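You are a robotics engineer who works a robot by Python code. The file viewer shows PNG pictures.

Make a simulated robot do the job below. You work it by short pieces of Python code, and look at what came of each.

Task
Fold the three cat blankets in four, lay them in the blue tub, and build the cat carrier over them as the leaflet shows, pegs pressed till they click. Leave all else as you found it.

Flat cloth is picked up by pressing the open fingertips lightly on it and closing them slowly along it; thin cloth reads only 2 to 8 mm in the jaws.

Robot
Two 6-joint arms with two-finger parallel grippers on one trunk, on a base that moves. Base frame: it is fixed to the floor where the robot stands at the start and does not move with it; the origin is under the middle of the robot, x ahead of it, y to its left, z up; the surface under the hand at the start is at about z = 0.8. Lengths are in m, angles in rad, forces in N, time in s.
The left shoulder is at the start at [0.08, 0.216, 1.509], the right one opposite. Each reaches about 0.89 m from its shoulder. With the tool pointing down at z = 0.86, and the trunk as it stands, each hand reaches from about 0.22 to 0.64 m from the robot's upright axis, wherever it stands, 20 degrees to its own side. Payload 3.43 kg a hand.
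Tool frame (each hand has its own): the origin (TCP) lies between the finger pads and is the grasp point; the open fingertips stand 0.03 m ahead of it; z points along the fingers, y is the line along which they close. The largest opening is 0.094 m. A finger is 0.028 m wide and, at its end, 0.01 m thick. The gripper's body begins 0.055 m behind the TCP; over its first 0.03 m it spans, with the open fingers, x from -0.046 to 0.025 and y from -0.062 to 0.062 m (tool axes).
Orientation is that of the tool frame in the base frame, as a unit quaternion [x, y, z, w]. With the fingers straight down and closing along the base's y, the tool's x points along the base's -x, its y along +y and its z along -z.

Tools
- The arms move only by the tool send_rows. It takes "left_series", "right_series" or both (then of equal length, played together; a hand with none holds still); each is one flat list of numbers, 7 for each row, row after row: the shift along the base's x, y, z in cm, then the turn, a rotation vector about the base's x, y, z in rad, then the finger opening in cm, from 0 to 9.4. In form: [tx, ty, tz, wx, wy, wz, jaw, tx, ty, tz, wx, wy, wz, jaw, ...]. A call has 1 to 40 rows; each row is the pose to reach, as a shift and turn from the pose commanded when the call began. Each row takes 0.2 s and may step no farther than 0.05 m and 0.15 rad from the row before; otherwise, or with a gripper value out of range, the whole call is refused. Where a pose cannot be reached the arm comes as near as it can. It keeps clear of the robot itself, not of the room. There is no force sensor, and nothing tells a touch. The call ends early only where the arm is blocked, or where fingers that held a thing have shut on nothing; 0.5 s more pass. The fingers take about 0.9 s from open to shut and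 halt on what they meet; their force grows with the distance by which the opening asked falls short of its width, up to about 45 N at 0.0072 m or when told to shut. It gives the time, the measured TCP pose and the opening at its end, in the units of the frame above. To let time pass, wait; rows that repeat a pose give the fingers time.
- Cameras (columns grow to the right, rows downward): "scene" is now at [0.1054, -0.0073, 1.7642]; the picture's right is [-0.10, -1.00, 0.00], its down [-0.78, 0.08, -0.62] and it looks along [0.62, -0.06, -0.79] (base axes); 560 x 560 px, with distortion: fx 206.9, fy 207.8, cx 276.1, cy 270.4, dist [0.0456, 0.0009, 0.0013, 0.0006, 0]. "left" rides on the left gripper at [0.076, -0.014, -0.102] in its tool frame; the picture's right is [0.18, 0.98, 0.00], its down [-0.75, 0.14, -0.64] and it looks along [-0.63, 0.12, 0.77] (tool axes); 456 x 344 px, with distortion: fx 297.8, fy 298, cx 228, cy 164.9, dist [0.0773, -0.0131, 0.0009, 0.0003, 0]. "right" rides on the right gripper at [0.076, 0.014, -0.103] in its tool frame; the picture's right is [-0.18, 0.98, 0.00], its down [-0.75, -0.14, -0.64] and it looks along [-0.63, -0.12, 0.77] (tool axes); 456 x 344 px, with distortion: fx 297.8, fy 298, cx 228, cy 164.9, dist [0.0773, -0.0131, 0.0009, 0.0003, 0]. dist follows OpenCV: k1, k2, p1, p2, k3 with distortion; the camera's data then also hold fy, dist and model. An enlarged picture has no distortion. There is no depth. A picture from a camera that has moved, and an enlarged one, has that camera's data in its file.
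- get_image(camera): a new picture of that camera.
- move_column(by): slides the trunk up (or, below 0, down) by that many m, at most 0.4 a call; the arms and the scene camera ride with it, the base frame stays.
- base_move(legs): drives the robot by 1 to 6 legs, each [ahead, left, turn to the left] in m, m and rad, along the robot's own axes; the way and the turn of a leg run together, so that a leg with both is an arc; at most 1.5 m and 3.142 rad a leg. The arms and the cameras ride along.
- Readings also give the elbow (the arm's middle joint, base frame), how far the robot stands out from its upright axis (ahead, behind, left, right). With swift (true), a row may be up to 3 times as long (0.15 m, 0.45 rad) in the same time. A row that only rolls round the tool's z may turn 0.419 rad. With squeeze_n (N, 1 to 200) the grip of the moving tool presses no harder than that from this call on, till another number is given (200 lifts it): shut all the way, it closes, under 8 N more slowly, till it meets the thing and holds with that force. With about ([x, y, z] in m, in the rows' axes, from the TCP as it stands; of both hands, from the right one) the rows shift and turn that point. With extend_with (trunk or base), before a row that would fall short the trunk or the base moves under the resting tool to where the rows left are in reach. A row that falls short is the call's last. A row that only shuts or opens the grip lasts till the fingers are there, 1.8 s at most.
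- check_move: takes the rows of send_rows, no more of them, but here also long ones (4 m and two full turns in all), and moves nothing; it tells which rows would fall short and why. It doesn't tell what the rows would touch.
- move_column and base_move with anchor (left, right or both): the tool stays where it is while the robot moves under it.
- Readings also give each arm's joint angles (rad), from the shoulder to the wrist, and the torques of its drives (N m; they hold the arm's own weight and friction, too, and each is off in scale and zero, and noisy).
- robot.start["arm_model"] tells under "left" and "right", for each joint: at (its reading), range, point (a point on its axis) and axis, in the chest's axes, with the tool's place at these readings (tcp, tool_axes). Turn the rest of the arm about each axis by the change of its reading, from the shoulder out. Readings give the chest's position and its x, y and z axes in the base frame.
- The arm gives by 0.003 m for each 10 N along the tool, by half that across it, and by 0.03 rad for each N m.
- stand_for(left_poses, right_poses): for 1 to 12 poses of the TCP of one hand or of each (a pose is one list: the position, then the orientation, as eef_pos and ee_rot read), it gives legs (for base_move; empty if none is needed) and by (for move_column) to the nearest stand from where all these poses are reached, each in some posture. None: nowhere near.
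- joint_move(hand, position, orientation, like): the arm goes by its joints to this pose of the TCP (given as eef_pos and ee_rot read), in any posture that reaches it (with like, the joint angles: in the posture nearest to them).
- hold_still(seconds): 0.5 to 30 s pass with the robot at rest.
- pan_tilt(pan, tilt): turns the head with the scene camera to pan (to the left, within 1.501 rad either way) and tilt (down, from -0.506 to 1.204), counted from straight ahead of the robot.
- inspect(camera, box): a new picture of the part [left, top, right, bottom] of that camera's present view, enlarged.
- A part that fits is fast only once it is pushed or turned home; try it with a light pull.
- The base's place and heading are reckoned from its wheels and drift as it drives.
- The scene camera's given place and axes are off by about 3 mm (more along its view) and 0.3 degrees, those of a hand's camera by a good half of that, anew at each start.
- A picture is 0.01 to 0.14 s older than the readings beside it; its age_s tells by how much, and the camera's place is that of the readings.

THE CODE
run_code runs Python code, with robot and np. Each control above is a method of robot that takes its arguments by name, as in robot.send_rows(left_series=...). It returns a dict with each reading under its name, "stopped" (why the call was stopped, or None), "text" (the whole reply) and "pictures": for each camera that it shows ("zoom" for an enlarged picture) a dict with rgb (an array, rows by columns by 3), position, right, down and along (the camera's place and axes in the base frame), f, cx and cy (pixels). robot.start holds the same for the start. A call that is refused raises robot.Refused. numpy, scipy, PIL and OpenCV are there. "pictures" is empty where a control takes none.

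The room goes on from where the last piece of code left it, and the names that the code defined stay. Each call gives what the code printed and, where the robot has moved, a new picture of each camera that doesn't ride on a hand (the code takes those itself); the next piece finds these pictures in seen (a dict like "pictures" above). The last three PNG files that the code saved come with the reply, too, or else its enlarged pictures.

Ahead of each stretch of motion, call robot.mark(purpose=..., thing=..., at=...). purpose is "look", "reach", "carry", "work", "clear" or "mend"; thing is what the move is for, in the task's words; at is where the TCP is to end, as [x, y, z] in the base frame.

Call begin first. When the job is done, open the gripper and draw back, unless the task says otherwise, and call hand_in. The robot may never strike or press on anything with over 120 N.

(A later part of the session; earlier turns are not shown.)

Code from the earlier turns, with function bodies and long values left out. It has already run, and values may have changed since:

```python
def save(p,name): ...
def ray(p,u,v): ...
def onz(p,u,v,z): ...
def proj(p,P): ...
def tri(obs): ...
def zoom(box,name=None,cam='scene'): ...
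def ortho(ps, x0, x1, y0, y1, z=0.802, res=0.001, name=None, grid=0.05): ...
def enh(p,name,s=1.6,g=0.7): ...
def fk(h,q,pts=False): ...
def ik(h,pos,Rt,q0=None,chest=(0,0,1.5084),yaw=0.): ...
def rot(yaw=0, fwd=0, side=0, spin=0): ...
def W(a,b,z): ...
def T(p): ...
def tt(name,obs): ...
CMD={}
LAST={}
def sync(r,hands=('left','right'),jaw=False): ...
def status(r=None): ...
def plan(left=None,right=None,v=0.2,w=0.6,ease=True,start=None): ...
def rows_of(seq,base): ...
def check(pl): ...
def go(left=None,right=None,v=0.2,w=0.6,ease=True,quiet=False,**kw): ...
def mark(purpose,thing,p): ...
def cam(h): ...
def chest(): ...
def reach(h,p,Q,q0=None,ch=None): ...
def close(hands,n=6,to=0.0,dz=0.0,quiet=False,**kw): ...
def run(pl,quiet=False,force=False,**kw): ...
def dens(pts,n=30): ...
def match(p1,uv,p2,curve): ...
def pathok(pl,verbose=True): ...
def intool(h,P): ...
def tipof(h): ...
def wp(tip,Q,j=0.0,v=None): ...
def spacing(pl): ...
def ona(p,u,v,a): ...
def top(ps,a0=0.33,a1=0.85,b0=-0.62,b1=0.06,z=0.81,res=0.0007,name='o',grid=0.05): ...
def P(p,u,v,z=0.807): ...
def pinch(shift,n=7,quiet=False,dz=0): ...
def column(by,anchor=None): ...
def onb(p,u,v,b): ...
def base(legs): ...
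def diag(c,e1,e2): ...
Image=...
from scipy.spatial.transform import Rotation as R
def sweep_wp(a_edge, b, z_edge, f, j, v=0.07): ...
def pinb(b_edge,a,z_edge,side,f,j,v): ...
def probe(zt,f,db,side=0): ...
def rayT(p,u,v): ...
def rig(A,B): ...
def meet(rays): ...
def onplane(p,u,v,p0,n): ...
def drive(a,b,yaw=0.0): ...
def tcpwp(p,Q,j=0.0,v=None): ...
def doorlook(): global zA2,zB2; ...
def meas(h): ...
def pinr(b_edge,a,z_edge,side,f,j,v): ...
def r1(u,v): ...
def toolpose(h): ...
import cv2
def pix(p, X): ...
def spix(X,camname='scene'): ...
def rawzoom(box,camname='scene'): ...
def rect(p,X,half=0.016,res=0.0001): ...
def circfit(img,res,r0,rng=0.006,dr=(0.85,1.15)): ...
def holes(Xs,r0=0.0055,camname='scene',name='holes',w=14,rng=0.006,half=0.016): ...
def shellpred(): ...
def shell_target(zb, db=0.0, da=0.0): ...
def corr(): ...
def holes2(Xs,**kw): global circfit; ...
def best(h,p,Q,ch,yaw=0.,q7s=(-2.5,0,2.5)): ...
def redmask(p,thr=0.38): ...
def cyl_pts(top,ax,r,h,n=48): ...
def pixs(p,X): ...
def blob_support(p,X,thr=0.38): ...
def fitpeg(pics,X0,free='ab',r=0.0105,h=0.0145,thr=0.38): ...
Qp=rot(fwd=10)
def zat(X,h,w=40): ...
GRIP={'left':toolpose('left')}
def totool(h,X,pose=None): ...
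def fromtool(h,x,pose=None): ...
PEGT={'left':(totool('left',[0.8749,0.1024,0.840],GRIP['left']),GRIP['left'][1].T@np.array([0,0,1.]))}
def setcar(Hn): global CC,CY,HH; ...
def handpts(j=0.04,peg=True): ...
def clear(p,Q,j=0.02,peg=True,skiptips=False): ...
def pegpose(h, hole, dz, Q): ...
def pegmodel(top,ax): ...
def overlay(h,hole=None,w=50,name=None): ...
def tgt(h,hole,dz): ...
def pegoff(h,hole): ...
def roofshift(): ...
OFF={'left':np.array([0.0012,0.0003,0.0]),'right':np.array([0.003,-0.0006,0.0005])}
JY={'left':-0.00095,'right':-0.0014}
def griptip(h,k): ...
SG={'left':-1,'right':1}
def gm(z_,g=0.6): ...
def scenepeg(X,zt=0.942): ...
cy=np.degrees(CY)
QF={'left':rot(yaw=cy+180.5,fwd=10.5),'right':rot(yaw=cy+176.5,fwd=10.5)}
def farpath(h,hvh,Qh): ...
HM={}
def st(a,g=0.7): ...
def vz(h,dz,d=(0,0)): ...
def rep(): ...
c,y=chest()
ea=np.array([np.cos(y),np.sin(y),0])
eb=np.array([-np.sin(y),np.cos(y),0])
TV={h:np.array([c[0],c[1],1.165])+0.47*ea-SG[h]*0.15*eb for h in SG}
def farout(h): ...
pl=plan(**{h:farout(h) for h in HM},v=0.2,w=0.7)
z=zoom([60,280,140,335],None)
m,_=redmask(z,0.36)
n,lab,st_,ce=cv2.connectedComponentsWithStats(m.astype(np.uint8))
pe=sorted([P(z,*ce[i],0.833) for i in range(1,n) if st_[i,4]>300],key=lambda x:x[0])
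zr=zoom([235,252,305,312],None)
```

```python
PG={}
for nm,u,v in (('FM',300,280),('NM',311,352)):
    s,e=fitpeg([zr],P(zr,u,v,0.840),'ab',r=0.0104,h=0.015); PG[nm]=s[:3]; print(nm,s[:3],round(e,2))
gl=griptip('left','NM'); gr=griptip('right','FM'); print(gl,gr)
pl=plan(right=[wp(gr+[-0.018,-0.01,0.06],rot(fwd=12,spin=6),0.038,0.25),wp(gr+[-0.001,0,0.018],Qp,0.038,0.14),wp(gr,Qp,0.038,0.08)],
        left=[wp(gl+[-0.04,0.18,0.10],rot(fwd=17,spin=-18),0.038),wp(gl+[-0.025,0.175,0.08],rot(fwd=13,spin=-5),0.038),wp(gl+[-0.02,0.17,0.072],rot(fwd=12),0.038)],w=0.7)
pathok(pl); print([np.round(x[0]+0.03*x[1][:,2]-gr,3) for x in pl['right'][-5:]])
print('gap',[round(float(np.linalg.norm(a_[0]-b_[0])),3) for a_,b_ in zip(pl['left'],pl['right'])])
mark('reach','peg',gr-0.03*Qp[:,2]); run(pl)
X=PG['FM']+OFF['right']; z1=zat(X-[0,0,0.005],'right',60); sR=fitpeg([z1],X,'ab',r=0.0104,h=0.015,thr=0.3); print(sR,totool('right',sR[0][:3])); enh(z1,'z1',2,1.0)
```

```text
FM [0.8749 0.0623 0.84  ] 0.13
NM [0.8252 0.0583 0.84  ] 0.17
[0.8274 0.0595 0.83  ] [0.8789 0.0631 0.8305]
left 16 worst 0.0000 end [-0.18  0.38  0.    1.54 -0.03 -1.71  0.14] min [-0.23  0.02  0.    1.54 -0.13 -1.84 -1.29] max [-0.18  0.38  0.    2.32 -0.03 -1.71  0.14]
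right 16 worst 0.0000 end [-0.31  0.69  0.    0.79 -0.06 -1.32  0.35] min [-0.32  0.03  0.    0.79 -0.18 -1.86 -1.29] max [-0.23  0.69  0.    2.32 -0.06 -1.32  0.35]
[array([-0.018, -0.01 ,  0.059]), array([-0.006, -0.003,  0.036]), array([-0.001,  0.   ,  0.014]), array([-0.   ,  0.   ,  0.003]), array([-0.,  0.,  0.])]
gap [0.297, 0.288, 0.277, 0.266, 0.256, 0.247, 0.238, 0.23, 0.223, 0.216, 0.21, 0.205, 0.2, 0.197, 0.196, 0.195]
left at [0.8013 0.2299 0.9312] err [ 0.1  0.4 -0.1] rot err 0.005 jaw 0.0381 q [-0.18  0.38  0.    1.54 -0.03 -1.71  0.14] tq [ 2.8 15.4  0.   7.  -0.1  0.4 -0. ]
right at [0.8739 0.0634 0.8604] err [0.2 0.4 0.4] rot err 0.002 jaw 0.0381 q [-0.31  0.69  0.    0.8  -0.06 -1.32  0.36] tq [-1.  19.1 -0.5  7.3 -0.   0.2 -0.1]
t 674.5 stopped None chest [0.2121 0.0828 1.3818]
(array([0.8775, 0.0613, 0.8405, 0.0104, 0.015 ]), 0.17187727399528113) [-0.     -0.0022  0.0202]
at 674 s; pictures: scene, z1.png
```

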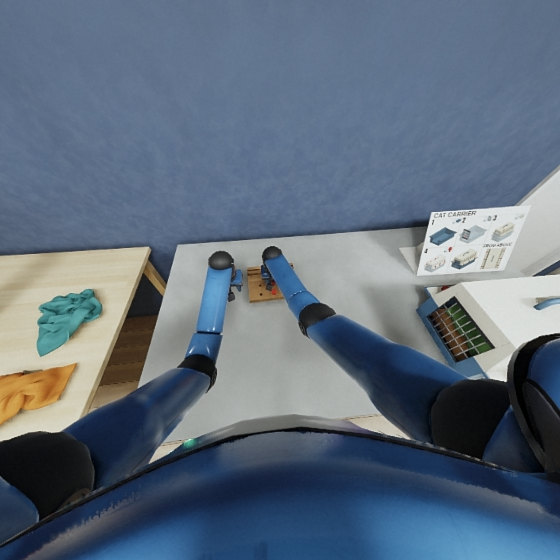

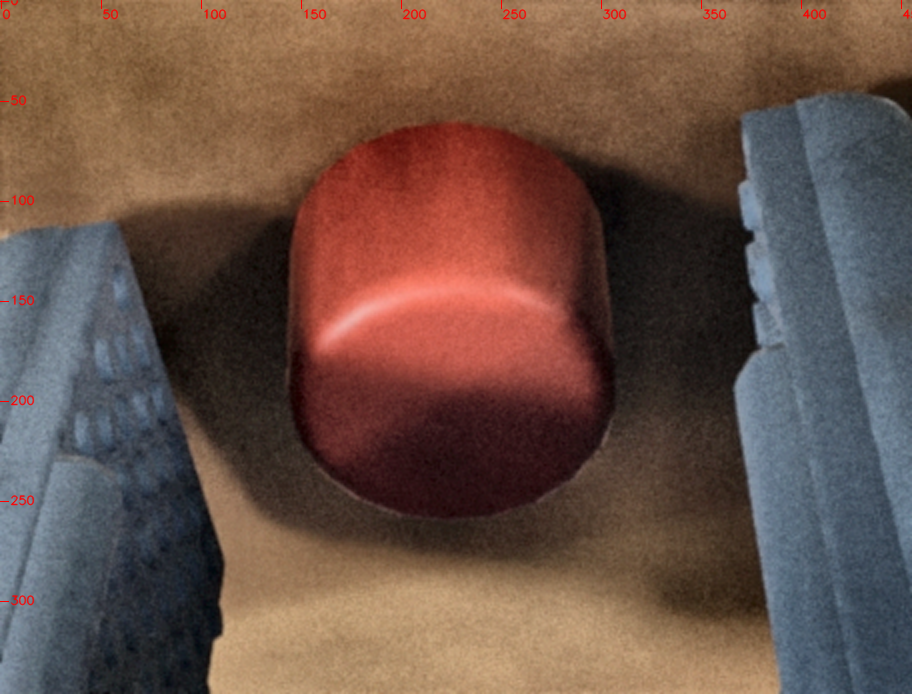

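```python
close(['right'],n=3,to=0.0,quiet=True); jw=LAST['r']['right_gripper_width']; print(jw); assert 0.016<jw<0.022
GRIP['right']=toolpose('right'); x=totool('right',sR[0][:3],GRIP['right']); x[1]=JY['right']; PEGT['right']=(x,GRIP['right'][1].T@np.array([0,0,1.])); print(PEGT['right'])
c,y=chest(); ea=np.array([np.cos(y),np.sin(y),0]); eb=np.array([-np.sin(y),np.cos(y),0])
TV={h:np.array([c[0],c[1],c[2]-0.342])+0.47*ea-SG[h]*0.18*eb for h in SG}
pl=plan(right=[wp(gr+[0,0,0.022],Qp,0.0,0.08),wp(gr+[-0.004,-0.008,0.045],rot(fwd=10,spin=3),0.0,0.15),(TV['right']*0.6+0.4*(gr+[0.02,-0.06,0.08]),rot(fwd=21,spin=55),0.0,0.25),(TV['right'],rot(yaw=2,fwd=30,spin=95),0.0,0.25),None],
        left=[None,None,wp(gl+[-0.008,0.06,0.05],rot(fwd=11),0.038),wp(gl+[-0.001,0.001,0.024],Qp,0.038),wp(gl,Qp,0.038,0.07)],w=0.72)
pathok(pl); print([np.round(x[0]+0.03*x[1][:,2]-gl,3) for x in pl['left'][-7:]])
def hgap(A,B):
    hp=np.vstack([handpts(0.04),[[x,y,-0.2] for x in (-0.045,0.045) for y in (-0.045,0.045)]]); a_=A[0]+hp@A[1].T; b_=B[0]+hp@B[1].T
    ds=np.random.default_rng(0).normal(size=(3000,3)); ds/=np.linalg.norm(ds,axis=1)[:,None]
    return float(((a_@ds.T).min(0)-(b_@ds.T).max(0)).max())
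gaps=[round(hgap(a_,b_),3) for a_,b_ in zip(pl['left'],pl['right'])]; print(gaps); assert min(gaps)>0.025
mark('reach','peg',gl-0.03*Qp[:,2]); run(pl)
X=PG['NM']+OFF['left']; z1=zat(X-[0,0,0.005],'left',60); sL=fitpeg([z1],X,'ab',r=0.0104,h=0.015,thr=0.3); print(sL,totool('left',sL[0][:3])); enh(z1,'z1',2,1.0)
```

```text
0.0189
(array([-0.0003, -0.0014,  0.0198]), array([-0.1737,  0.0001, -0.9848]))
left 18 worst 0.0000 end [-0.48  0.62  0.    0.91 -0.08 -1.38  0.46] min [-0.48  0.38  0.    0.91 -0.08 -1.71  0.14] max [-0.18  0.62  0.    1.54 -0.03 -1.38  0.46]
right 18 worst 0.0000 end [-0.12  0.    0.    2.35 -0.06 -1.83 -1.57] min [-0.31  0.    0.    0.81 -0.1  -1.86 -1.57] max [-0.12  0.69  0.    2.35 -0.06 -1.33  0.35]
[array([-0.005,  0.031,  0.042]), array([-0.003,  0.017,  0.038]), array([-0.002,  0.007,  0.032]), array([-0.001,  0.001,  0.026]), array([-0.   ,  0.   ,  0.015]), array([-0.   ,  0.   ,  0.004]), array([0., 0., 0.])]
[0.046, 0.044, 0.045, 0.052, 0.051, 0.041, 0.037, 0.033, 0.033, 0.04, 0.05, 0.062, 0.066, 0.065, 0.063, 0.064, 0.068, 0.069]
left at [0.8222 0.0593 0.8597] err [-0.  -0.2  0.2] rot err 0.005 jaw 0.0381 q [-0.48  0.62  0.    0.92 -0.08 -1.38  0.46] tq [ 2.3 19.3 -0.1  6.6 -0.2  0.4  0.1]
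right at [ 0.6881 -0.0803  1.0402] err [0.  0.4 0.4] rot err 0.006 jaw 0.0189 q [-0.13  0.    0.    2.35 -0.07 -1.83 -1.56] tq [-0.9  8.  -0.4  6.3 -0.1  0.4 -0.1]
t 680.2 stopped None chest [0.2119 0.0825 1.3818]
(array([0.8257, 0.0589, 0.84  , 0.0104, 0.015 ]), 0.18171754484308975) [-0.0001 -0.0004  0.02  ]
at 680 s; pictures: scene, z1.png
```

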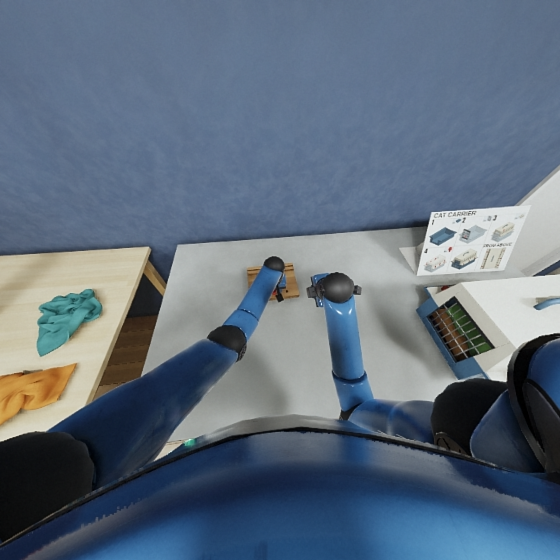

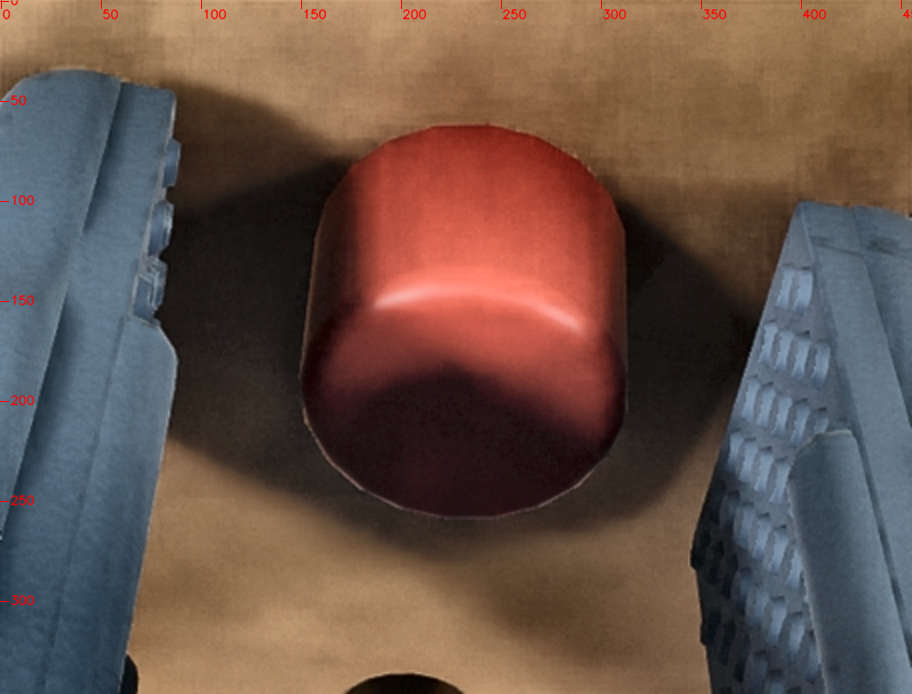

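```python
close(['left'],n=3,to=0.0,quiet=True); jw=LAST['r']['left_gripper_width']; print(jw); assert 0.016<jw<0.022
GRIP['left']=toolpose('left'); x=totool('left',sL[0][:3],GRIP['left']); x[1]=JY['left']; PEGT['left']=(x,GRIP['left'][1].T@np.array([0,0,1.])); print(PEGT['left'])
pl=plan(left=[wp(gl+[0,0,0.022],Qp,0.0,0.08),wp(gl+[-0.003,0.006,0.043],Qp,0.0,0.15),(TV['left'],rot(yaw=2,fwd=30),0.0,0.25)])
print([round(hgap(a_,CMD['right']),3) for a_ in pl['left']])
mark('carry','pegs',(0.745,-0.76,0.99)); run(pl)
zr=zoom([235,252,305,312],None); enh(zr,'rack',1,1.0)
column(0.125)
Image.fromarray(np.hstack([overlay(h)[0] for h in ('left','right')])).save('ov.png')
z=zoom([395,260,555,400],None); enh(z,'car',2,1.0)
```

```text
0.0189
(array([-0.0007, -0.0009,  0.0198]), array([-0.1698, -0.0005, -0.9855]))
[0.068, 0.066, 0.063, 0.061, 0.061, 0.064, 0.075, 0.091, 0.113, 0.139, 0.171, 0.206, 0.229, 0.237]
left at [0.6753 0.2787 1.04  ] err [-0.2 -0.4  0.2] rot err 0.003 jaw 0.0189 q [-0.13  0.    0.    2.35 -0.07 -1.84  0.09] tq [ 2.3  8.1  0.   6.  -0.2  0.7  0.1]
right at [ 0.6883 -0.0802  1.0401] err [0.2 0.4 0.3] rot err 0.006 jaw 0.0189 q [-0.13  0.01  0.    2.35 -0.07 -1.83 -1.56] tq [-1.2  7.5 -0.1  6.7 -0.1  0.5 -0. ]
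t 685.2 stopped None chest [0.2121 0.0826 1.3818]
left at [0.6752 0.2788 1.1647] err [-0.2 -0.3 -0.4] rot err 0.003 jaw 0.0189 q [-0.13  0.    0.    2.35 -0.07 -1.83  0.09] tq [ 2.6  8.8 -0.1  6.  -0.1  0.6 -0. ]
right at [ 0.6883 -0.0801  1.1647] err [ 0.2  0.6 -0.4] rot err 0.006 jaw 0.0189 q [-0.13  0.    0.    2.35 -0.07 -1.83 -1.56] tq [-1.3  8.2 -0.9  6.8 -0.1  0.5 -0.1]
t 687.2 stopped None chest [0.2117 0.0827 1.5071]
at 687 s; pictures: scene, rack.png, ov.png, car.png
```

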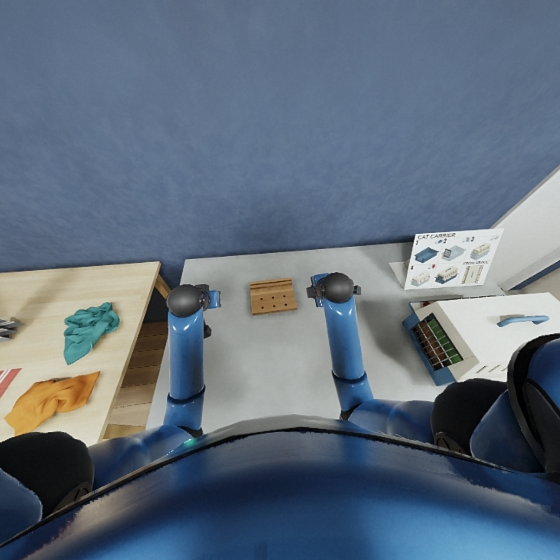

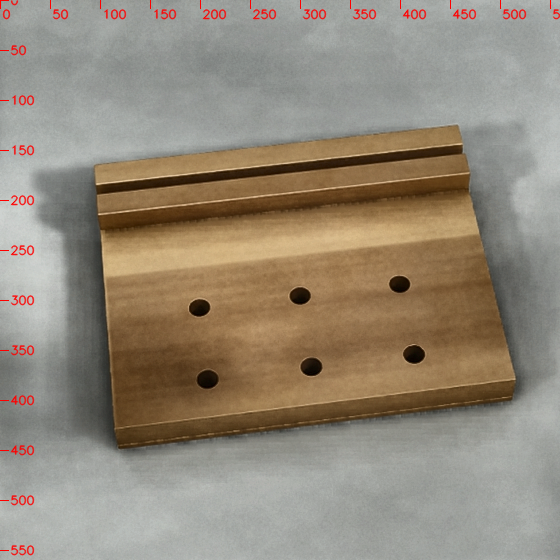

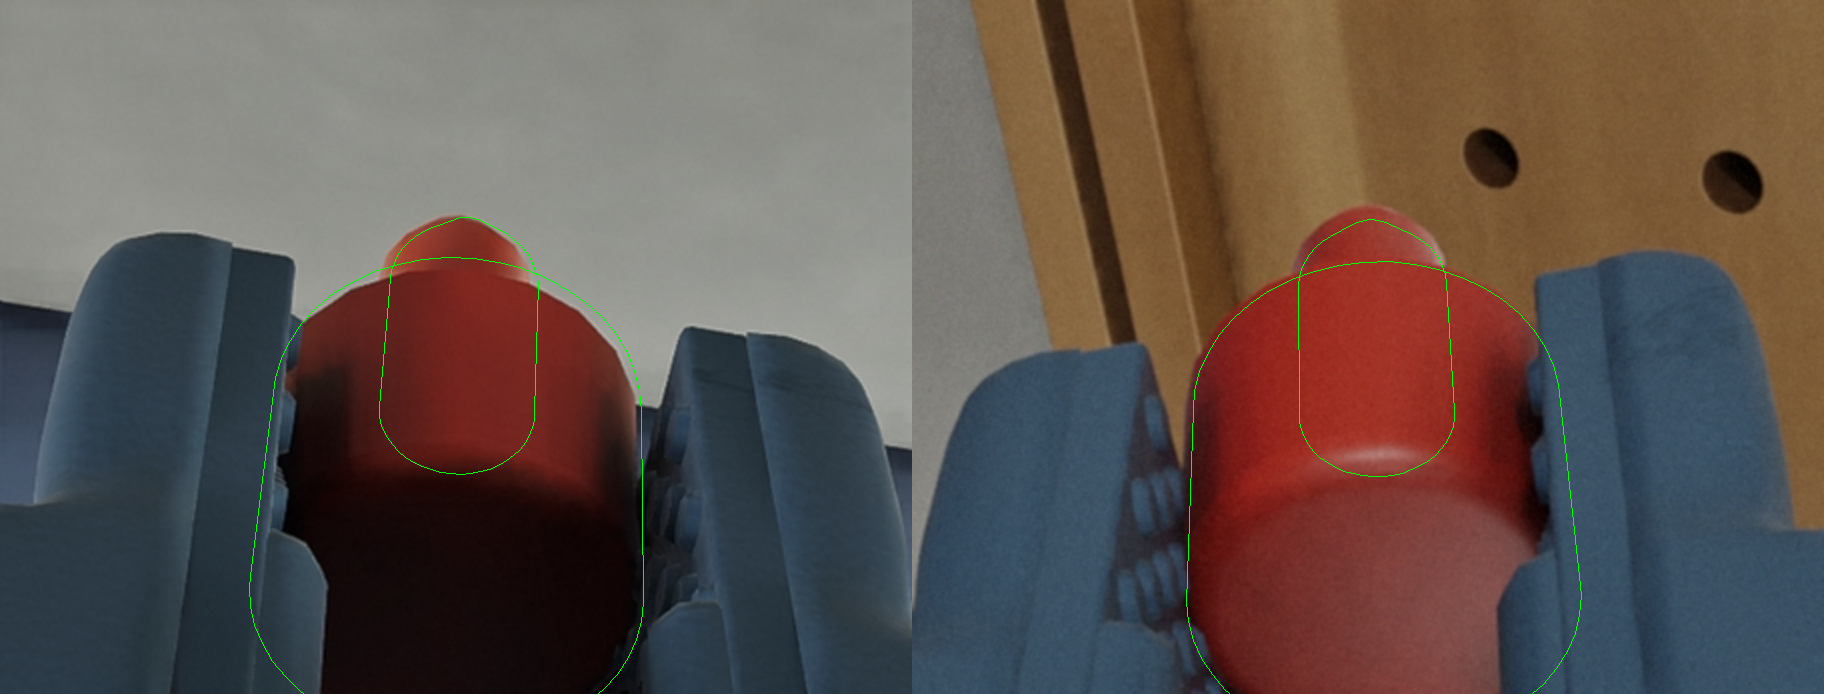

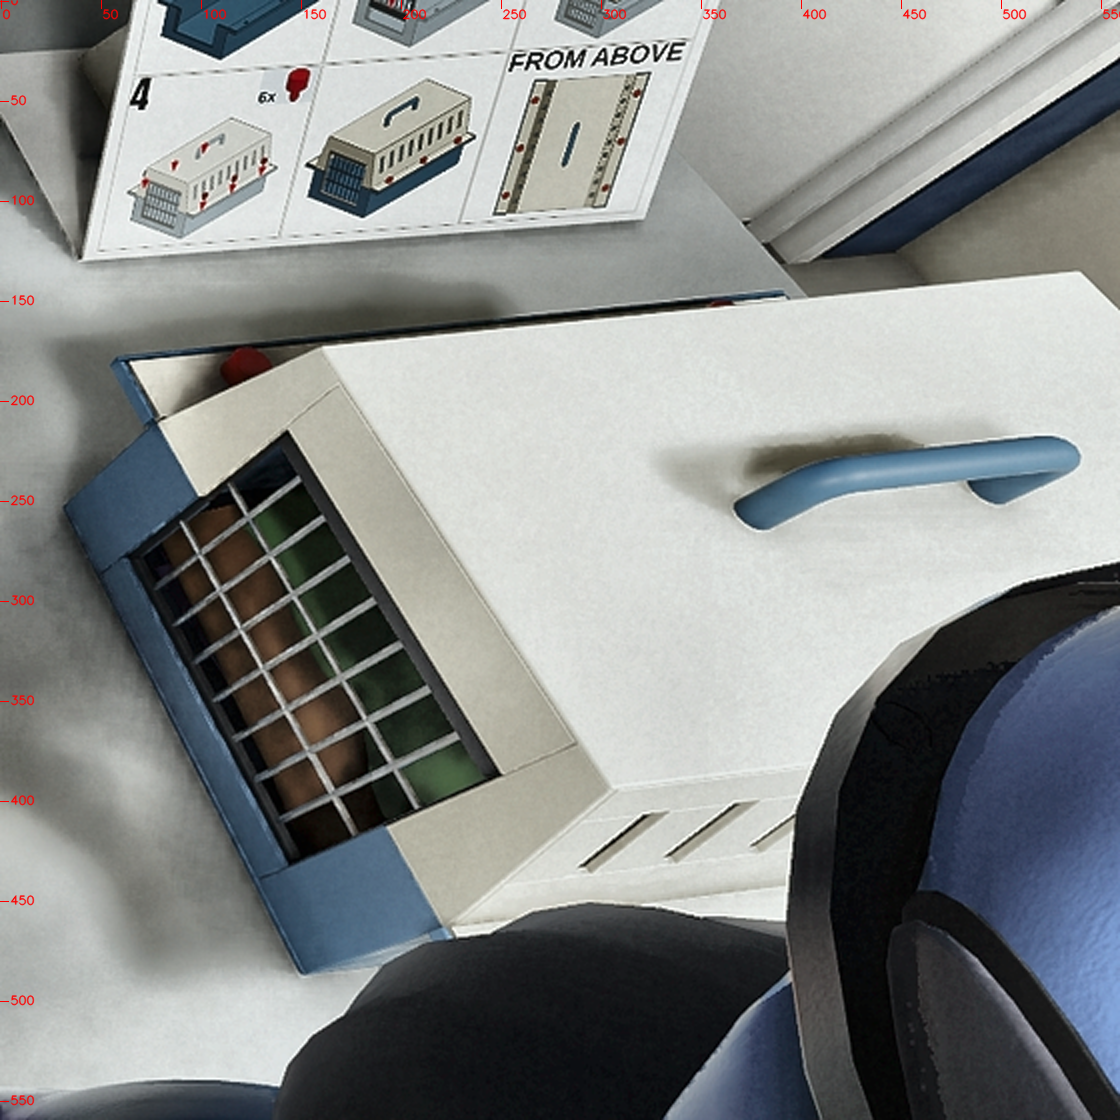

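```python
fl=P(z,162,173.5,1.055); fr=P(z,539,135.5,1.055); print(fl,fr)
d=fl-fr; yw=np.arctan2(-d[0],d[1]); ea=np.array([np.cos(yw),np.sin(yw),0]); eb=np.array([-np.sin(yw),np.cos(yw),0]); FMh=(fl+fr)/2+0.047*ea; print(yw,FMh)
tb=FMh-0.545*ea+0.07*eb; print(tb)
mark('carry','pegs',(FMh[0],FMh[1],0.99))
drive(tb[0]-0.005,tb[1],yw)
z=zoom([205,280,355,420],None); enh(z,'car',2,1.0)
```

```text
[ 0.6873 -0.5576  1.055 ] [ 0.7073 -0.9735  1.055 ]
0.047976155007937865 [ 0.7443 -0.7633  1.055 ]
[ 0.1965 -0.7195  1.055 ]
left at [ 0.6548 -0.499   1.165 ] err [0. 0. 0.] rot err 0.000 jaw 0.0189 q [-0.13  0.    0.    2.35 -0.07 -1.83  0.09] tq [ 2.7  8.5  0.   5.8 -0.1  0.7  0.1]
right at [ 0.6736 -0.8579  1.1652] err [0. 0. 0.] rot err 0.000 jaw 0.0189 q [-0.13  0.    0.    2.35 -0.07 -1.83 -1.56] tq [-1.1  7.5 -0.6  6.7 -0.1  0.5 -0. ]
t 693.0 stopped None chest [ 0.1946 -0.7028  1.5071]
[0.0992, -0.724, -0.084] (array([ 0.1946, -0.7028,  1.5071]), np.float64(0.05209820655027805))
stopped None
at 693 s; pictures: scene, car.png
```

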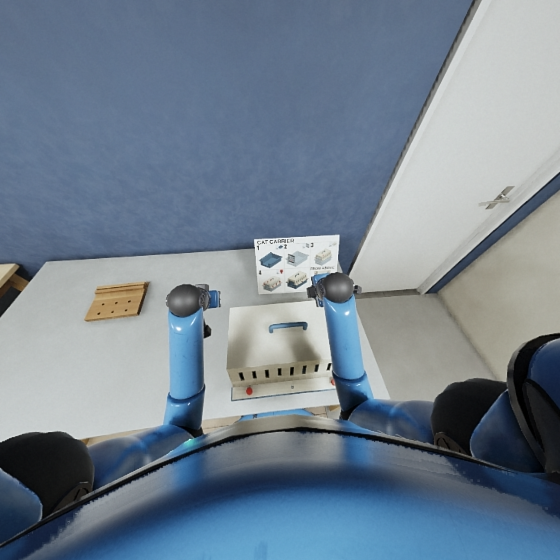

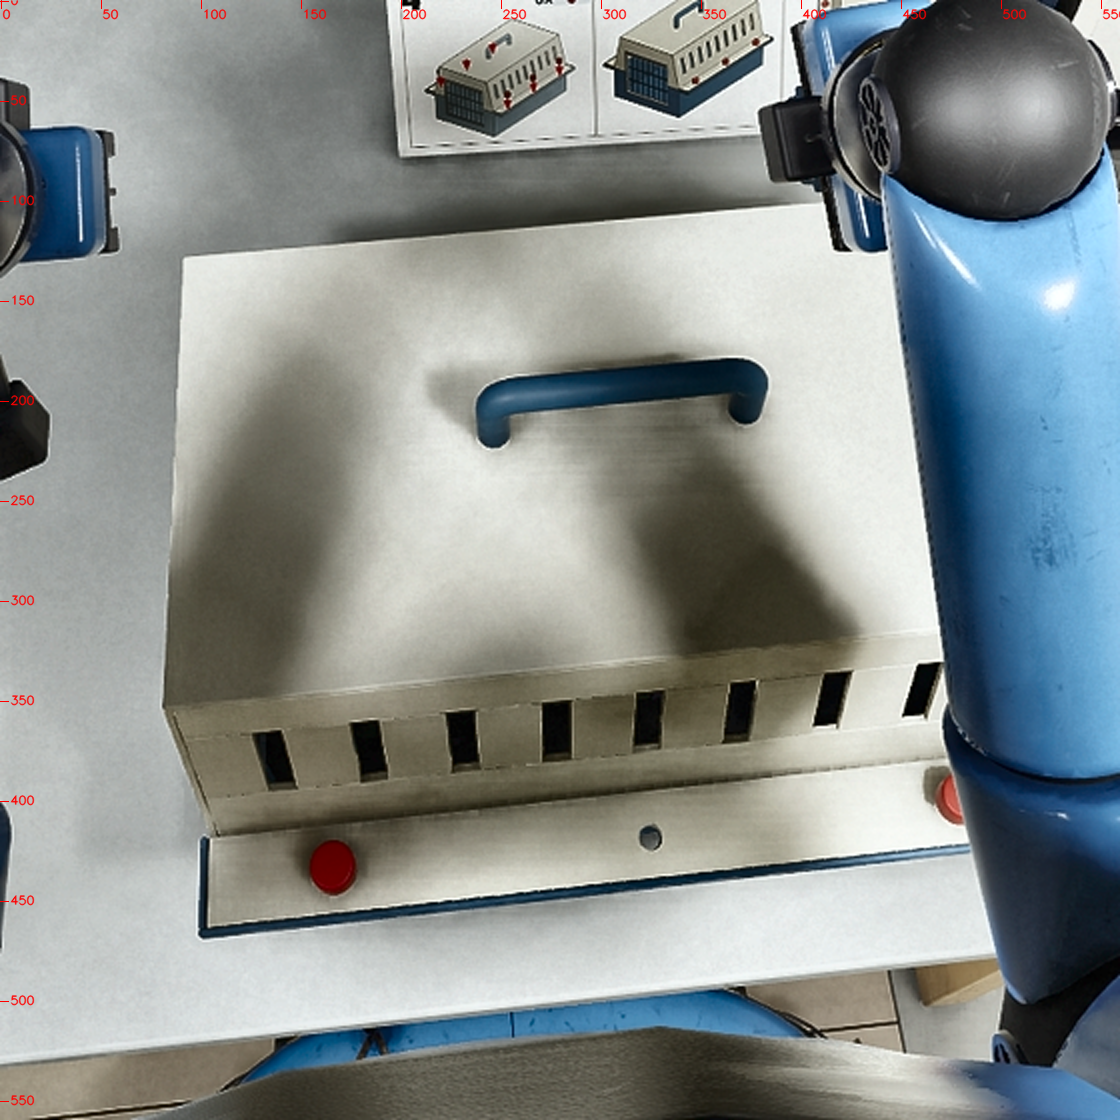

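```python
hm=holes([P(z,325,418,0.926)],name='holes')[0]; a_=scenepeg(P(z,166,432,0.942)); print(hm,a_[:2])
e1=P(z,92,128.5,1.055); e2=P(z,405,103,1.055); d=e1-e2; print('roof yaw',np.arctan2(-d[0],d[1]),'peg yaw',np.arctan2(hm[0]-a_[0][0],a_[0][1]-hm[1]))
yw=(np.arctan2(-d[0],d[1])+np.arctan2(hm[0]-a_[0][0],a_[0][1]-hm[1]))/2; eb=np.array([-np.sin(yw),np.cos(yw),0])
setcar(np.array([hm+0.15*eb,hm-0.15*eb])); cy=np.degrees(CY); print(HH['FM'])
h='right'; QF={h:rot(yaw=cy+180,fwd=10)}
hv={h:pegpose(h,HH['FM']+[0.001,0.002,0],0.034,QF[h])}
pl=plan(right=farpath(h,hv[h],QF[h]),v=0.2,w=0.7); pathok(pl)
print([round(float(clear(*x[:2])),3) for x in pl[h]],[round(hgap(x,CMD['left']),3) for x in pl[h]])
Ps=pegpose(h,HH['FM'],0,QF[h]); q,_e=reach(h,Ps,QF[h],q0=[-0.1,0.4,0,1.3,0,-1.8,-2.9]); c,y=chest(); print(q,_e,np.round(fk(h,q,True)[2][[3,5]]@R.from_euler('z',y).as_matrix().T+c,3))
```

```text
[ 0.4333 -0.7673  0.926 ] (array([ 0.4263, -0.6174,  0.942 ,  0.0102,  0.0037]), 0.12221452466553737)
roof yaw 0.04805972313389453 peg yaw 0.046950812488277344
centre [ 0.5875 -0.7599  0.926 ] yaw 2.721851350213904
[ 0.7416 -0.7526  0.926 ]
right 14 worst 0.0000 end [-0.27  0.49  0.    1.17  0.05 -1.83 -2.86] min [-0.28  0.02  0.    1.17 -0.08 -1.91 -2.86] max [-0.13  0.49  0.    2.33  0.05 -1.83 -1.59]
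[0.065, 0.065, 0.066, 0.064, 0.06, 0.057, 0.055, 0.052, 0.051, 0.051, 0.048, 0.036, 0.02, 0.015] [0.232, 0.221, 0.205, 0.191, 0.178, 0.165, 0.154, 0.146, 0.139, 0.136, 0.141, 0.151, 0.16, 0.163]
[-0.2637  0.4941  0.      1.0591  0.0467 -1.7217 -2.8702] 7.834958833835516e-15 [[ 0.48  -0.851  1.206]
 [ 0.781 -0.752  1.163]]
at 693 s; pictures: holes.png
```

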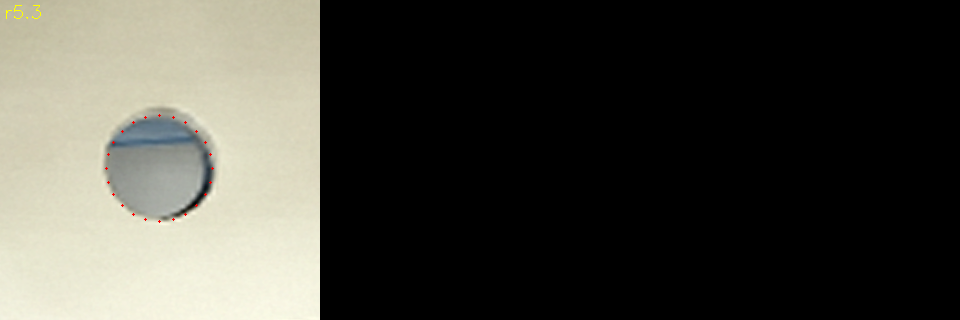

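```python
mark('carry','peg',hv[h]); run(pl)
HM={h:holes([HH['FM']+[0,0.002,0]],camname=h,w=40,name='h'+h)[0]}; print(HM,HM[h]-HH['FM'],'peg',fromtool(h,PEGT[h][0]),toolpose(h)[1]@PEGT[h][1])
Image.fromarray(st(overlay(h,HM[h])[0])).save('ov.png')
Image.fromarray(st(cam(h)['rgb'])).resize((1368,1032),Image.BICUBIC).save('hands.png')
```

```text
left at [ 0.6548 -0.4989  1.165 ] err [-0.   0.1  0. ] rot err 0.000 jaw 0.0189 q [-0.13  0.    0.    2.35 -0.07 -1.83  0.09] tq [ 2.7  8.6 -0.1  5.8 -0.1  0.7  0. ]
right at [ 0.7461 -0.7514  0.9953] err [-0.3  0.4 -0.1] rot err 0.003 jaw 0.0189 q [-0.27  0.49  0.    1.18  0.05 -1.83 -2.86] tq [-0.4 16.6 -0.5  6.7  0.  -0.3 -0.1]
t 696.3 stopped None chest [ 0.1947 -0.7029  1.5071]
{'right': array([ 0.7418, -0.7501,  0.926 ])} [0.0002 0.0026 0.    ] peg [ 0.7423 -0.7502  0.9759] [-0.002  -0.0024  1.    ]
at 696 s; pictures: scene, hright.png, ov.png, hands.png
```

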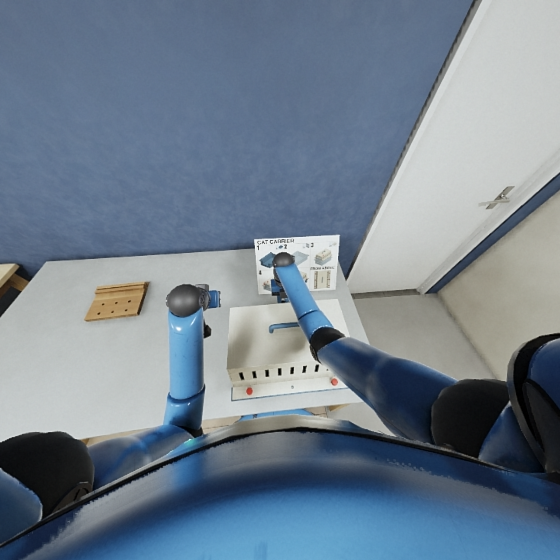

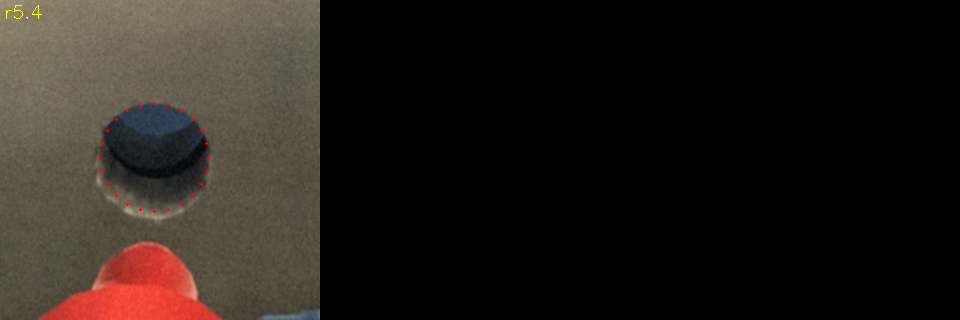

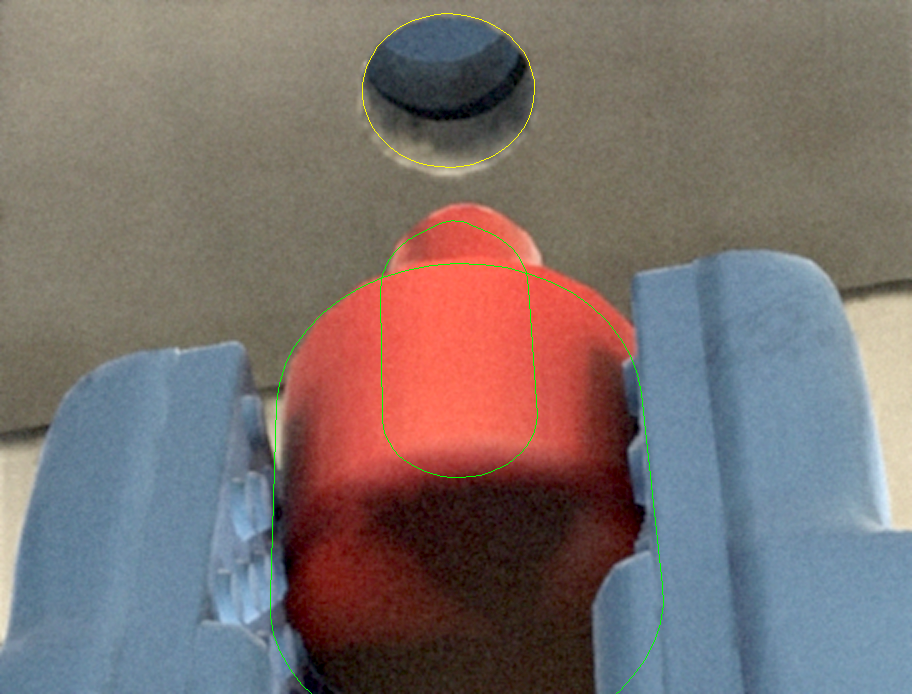

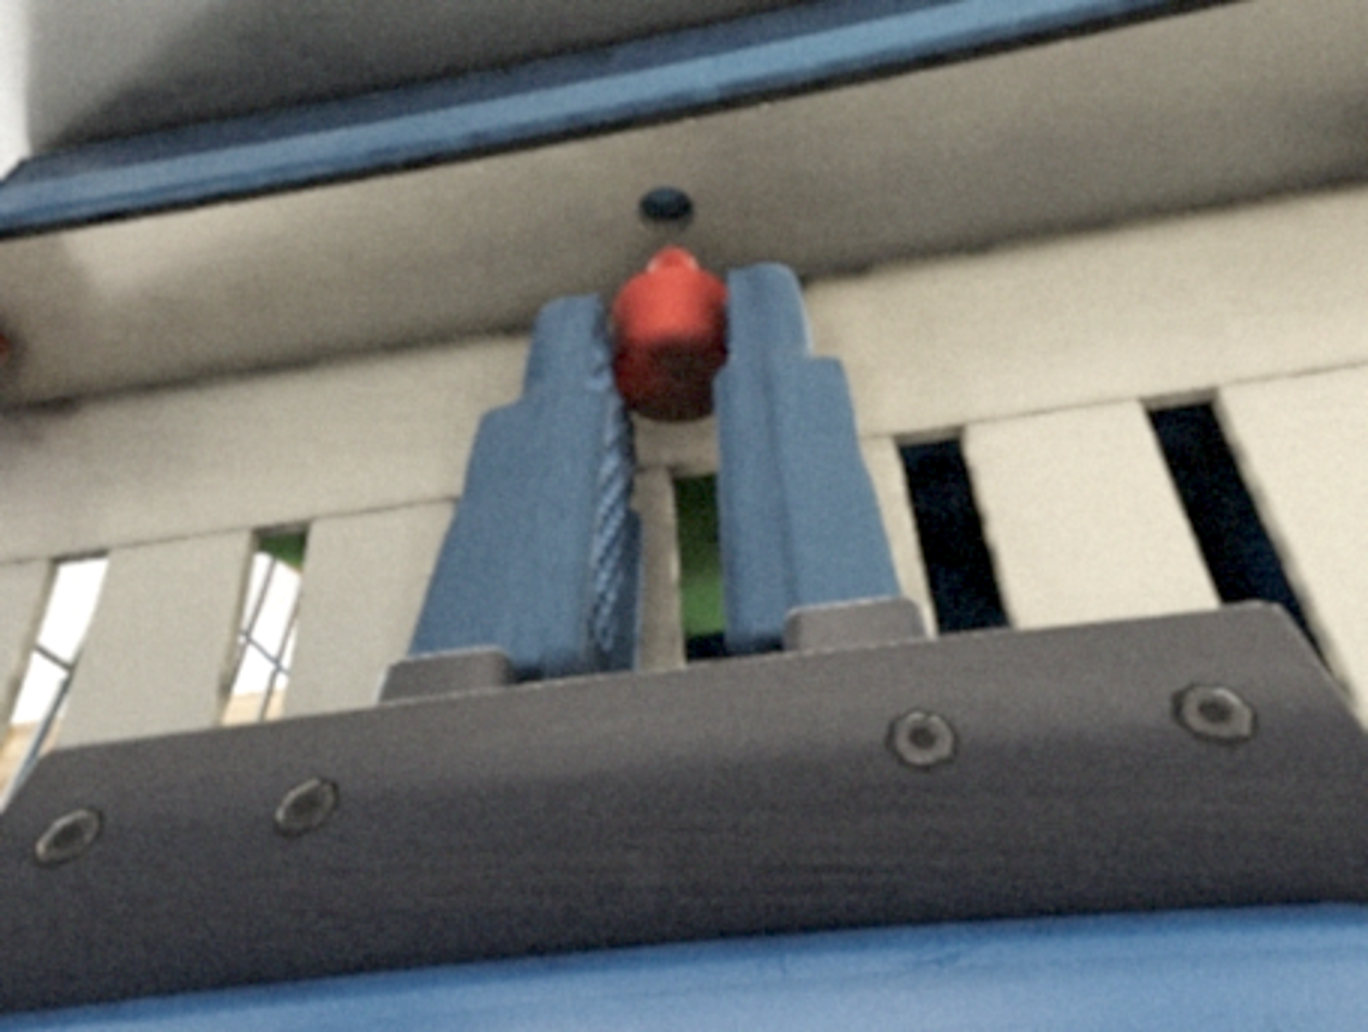

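```python
PEGT[h]=(np.array([0.0002,-0.0008,0.0198]),PEGT[h][1])
mark('work','peg',tgt(h,HM[h],0.0))
run(plan(right=[(tgt(h,HM[h],0.022),QF[h],0.0,0.05),(tgt(h,HM[h],0.011),QF[h],0.0,0.03),(tgt(h,HM[h],-0.0095),QF[h],0.0,0.018)])); rep()
```

```text
left at [ 0.652  -0.4989  1.1659] err [-2.7  0.   0.9] rot err 0.002 jaw 0.0189 q [-0.13  0.    0.    2.35 -0.07 -1.83  0.09] tq [ 2.7  8.4 -0.   6.  -0.2  0.7  0. ]
right at [ 0.7459 -0.75    0.962 ] err [ 0.8  0.8 10. ] rot err 0.003 jaw 0.0189 q [-0.27  0.51  0.    1.03  0.05 -1.71 -2.86] tq [-1.3  7.6 -0.4  0.7 -0.2  1.4 -0.1]
t 698.7 stopped None chest [ 0.1911 -0.7029  1.5072]
right [0.9 0.8 0.5]
at 699 s; pictures: scene, ov.png
```

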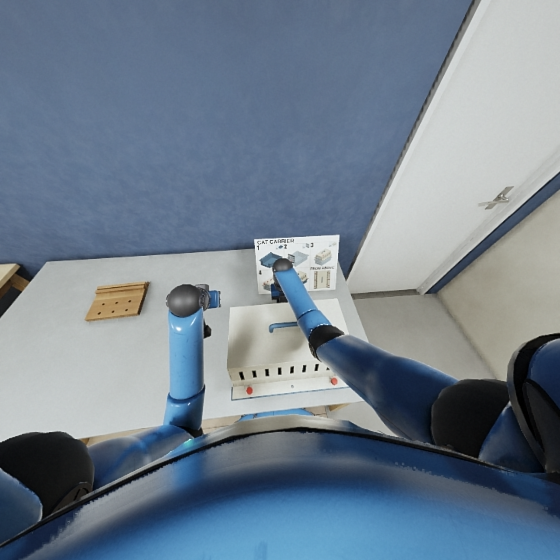

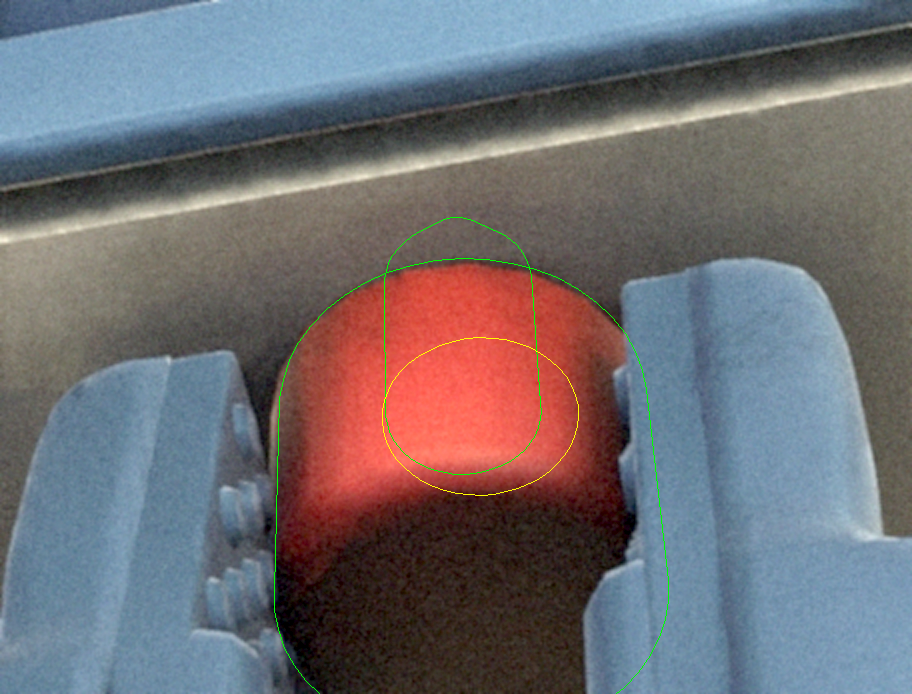

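```python
run(plan(right=[vz('right',0.004)],v=0.02)); rep()
```

```text
left at [ 0.6558 -0.4984  1.1649] err [ 1.   0.5 -0.1] rot err 0.000 jaw 0.0189 q [-0.13  0.01  0.    2.35 -0.07 -1.84  0.09] tq [ 2.7  8.  -0.1  5.8 -0.2  0.8  0. ]
right at [ 0.7455 -0.7501  0.9629] err [ 0.5  0.7 -2.6] rot err 0.006 jaw 0.0189 q [-0.27  0.49  0.    1.08  0.05 -1.73 -2.86] tq [ 0.3 16.  -0.4  8.  -0.3 -1.3 -0. ]
t 700.3 stopped None chest [ 0.1961 -0.7024  1.507 ]
right [0.6 0.8 1.4]
at 700 s; pictures: scene, ov.png
```

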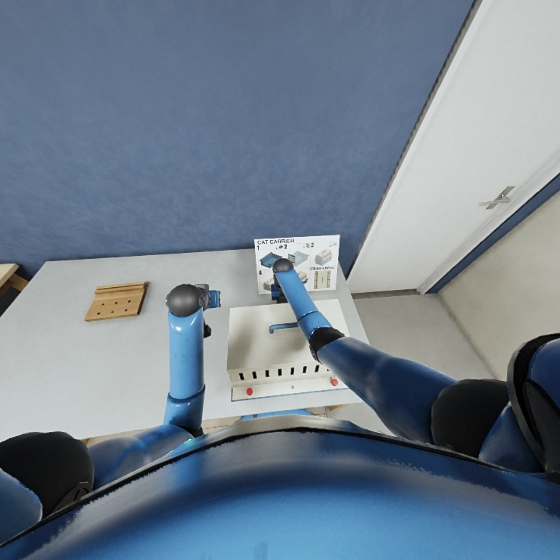

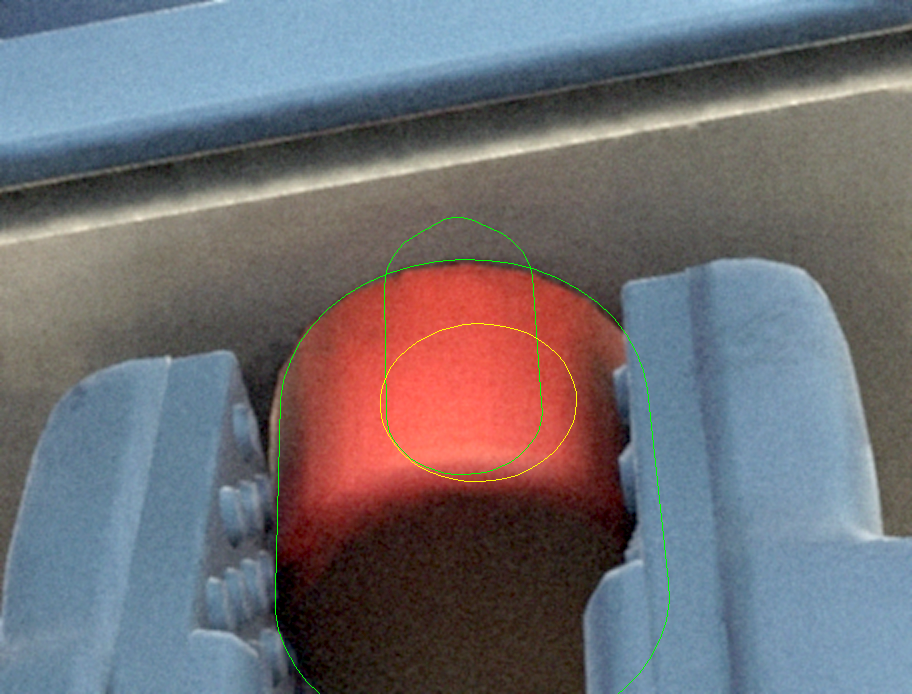

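```python
c,y=chest(); ea=np.array([np.cos(y),np.sin(y),0]); eb=np.array([-np.sin(y),np.cos(y),0])
TV={'right':np.array([c[0],c[1],1.165])+0.47*ea-0.2*eb}
mark('clear','peg',TV['right'])
p=vz('right',0.0006,(0.0004,0.0005))[0]
run(plan(right=[(p,QF[h],0.0,0.02),(p,QF[h],0.038)],ease=False))
assert LAST['r']['right_gripper_width']>0.027
zs_=zat(HM[h]+[0,0,0.008],h,60); Image.fromarray(st(zs_['rgb'])).resize((912,694),Image.BICUBIC).save('seated.png')
pl=plan(right=farout(h),v=0.2,w=0.7); pathok(pl)
print([round(float(clear(*x[:2],j=0.04,peg=False,skiptips=x[0][2]<1.0)),3) for x in pl[h]])
run(pl)
```

```text
left at [ 0.6549 -0.4987  1.1649] err [ 0.2  0.2 -0.1] rot err 0.000 jaw 0.0189 q [-0.13  0.    0.    2.35 -0.07 -1.84  0.09] tq [ 2.7  8.3 -0.   5.8 -0.1  0.7  0. ]
right at [ 0.7454 -0.7499  0.9621] err [-0.1  0.3 -0. ] rot err 0.005 jaw 0.0381 q [-0.27  0.5   0.    1.06  0.05 -1.72 -2.86] tq [-0.9 16.1 -0.6  6.7  0.  -0.1 -0.1]
t 701.9 stopped None chest [ 0.1949 -0.7028  1.5071]
right 17 worst 0.0000 end [-0.06  0.    0.    2.35 -0.03 -1.83 -1.44] min [-0.28  0.    0.    1.07 -0.07 -1.92 -2.86] max [-0.06  0.5   0.    2.35  0.05 -1.74 -1.44]
[0.011, 0.017, 0.025, 0.041, 0.047, 0.046, 0.045, 0.046, 0.048, 0.05, 0.053, 0.057, 0.062, 0.066, 0.068, 0.069, 0.068]
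left at [ 0.6549 -0.4989  1.165 ] err [0.1 0.  0. ] rot err 0.000 jaw 0.0189 q [-0.13  0.    0.    2.35 -0.07 -1.83  0.09] tq [ 2.5  8.3 -0.1  5.8 -0.1  0.8  0. ]
right at [ 0.6755 -0.8776  1.1653] err [-0.4 -0.   0.3] rot err 0.004 jaw 0.0381 q [-0.06  0.    0.    2.35 -0.03 -1.83 -1.44] tq [-0.3  7.7 -0.6  5.7 -0.   0.6 -0.1]
t 705.7 stopped None chest [ 0.1947 -0.703   1.5071]
at 706 s; pictures: scene, seated.png
```

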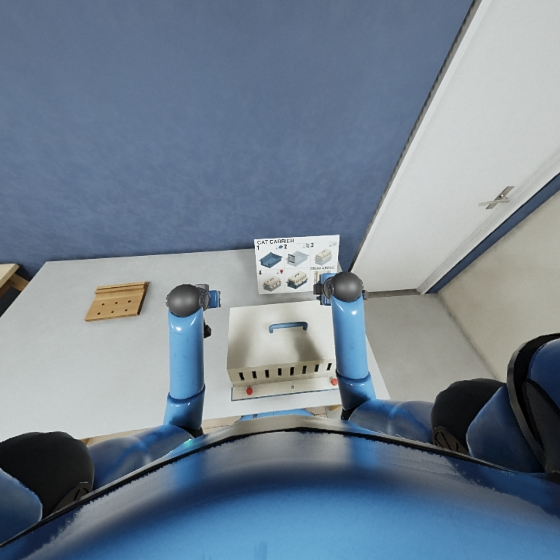

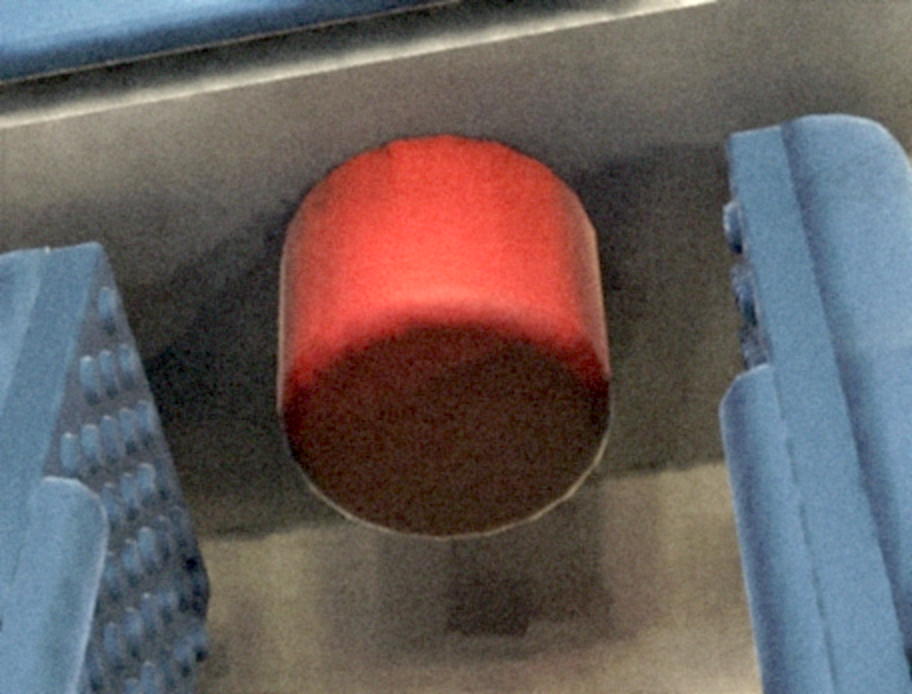

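```python
ea=np.array([np.cos(CY),np.sin(CY),0]); eb=np.array([-np.sin(CY),np.cos(CY),0])
tb=HH['NM']-0.45*ea-0.08*eb; print(tb)
mark('carry','peg',(HH['NM'][0],HH['NM'][1],0.99))
drive(tb[0],tb[1],CY)
z=zoom([185,250,325,360],None); enh(z,'car',2,1.0)
print(spix(HH['NM']))
```

```text
[-0.0124 -0.8686  0.926 ]
left at [ 0.452  -0.6665  1.165 ] err [0. 0. 0.] rot err 0.000 jaw 0.0189 q [-0.13  0.    0.    2.35 -0.07 -1.83  0.09] tq [ 2.8  8.4 -0.1  5.9 -0.1  0.7  0. ]
right at [ 0.4704 -1.0454  1.1651] err [0. 0. 0.] rot err 0.000 jaw 0.0381 q [-0.05  0.    0.    2.35 -0.03 -1.83 -1.44] tq [-0.9  7.4 -0.5  6.4 -0.   0.6 -0.1]
t 708.6 stopped None chest [-0.0094 -0.8676  1.5071]
[-0.1286, -0.8591, -0.086] (array([-0.0094, -0.8676,  1.5071]), np.float64(0.04586930304119806))
stopped None
[247.3045 332.4848]
at 709 s; pictures: scene, car.png
```

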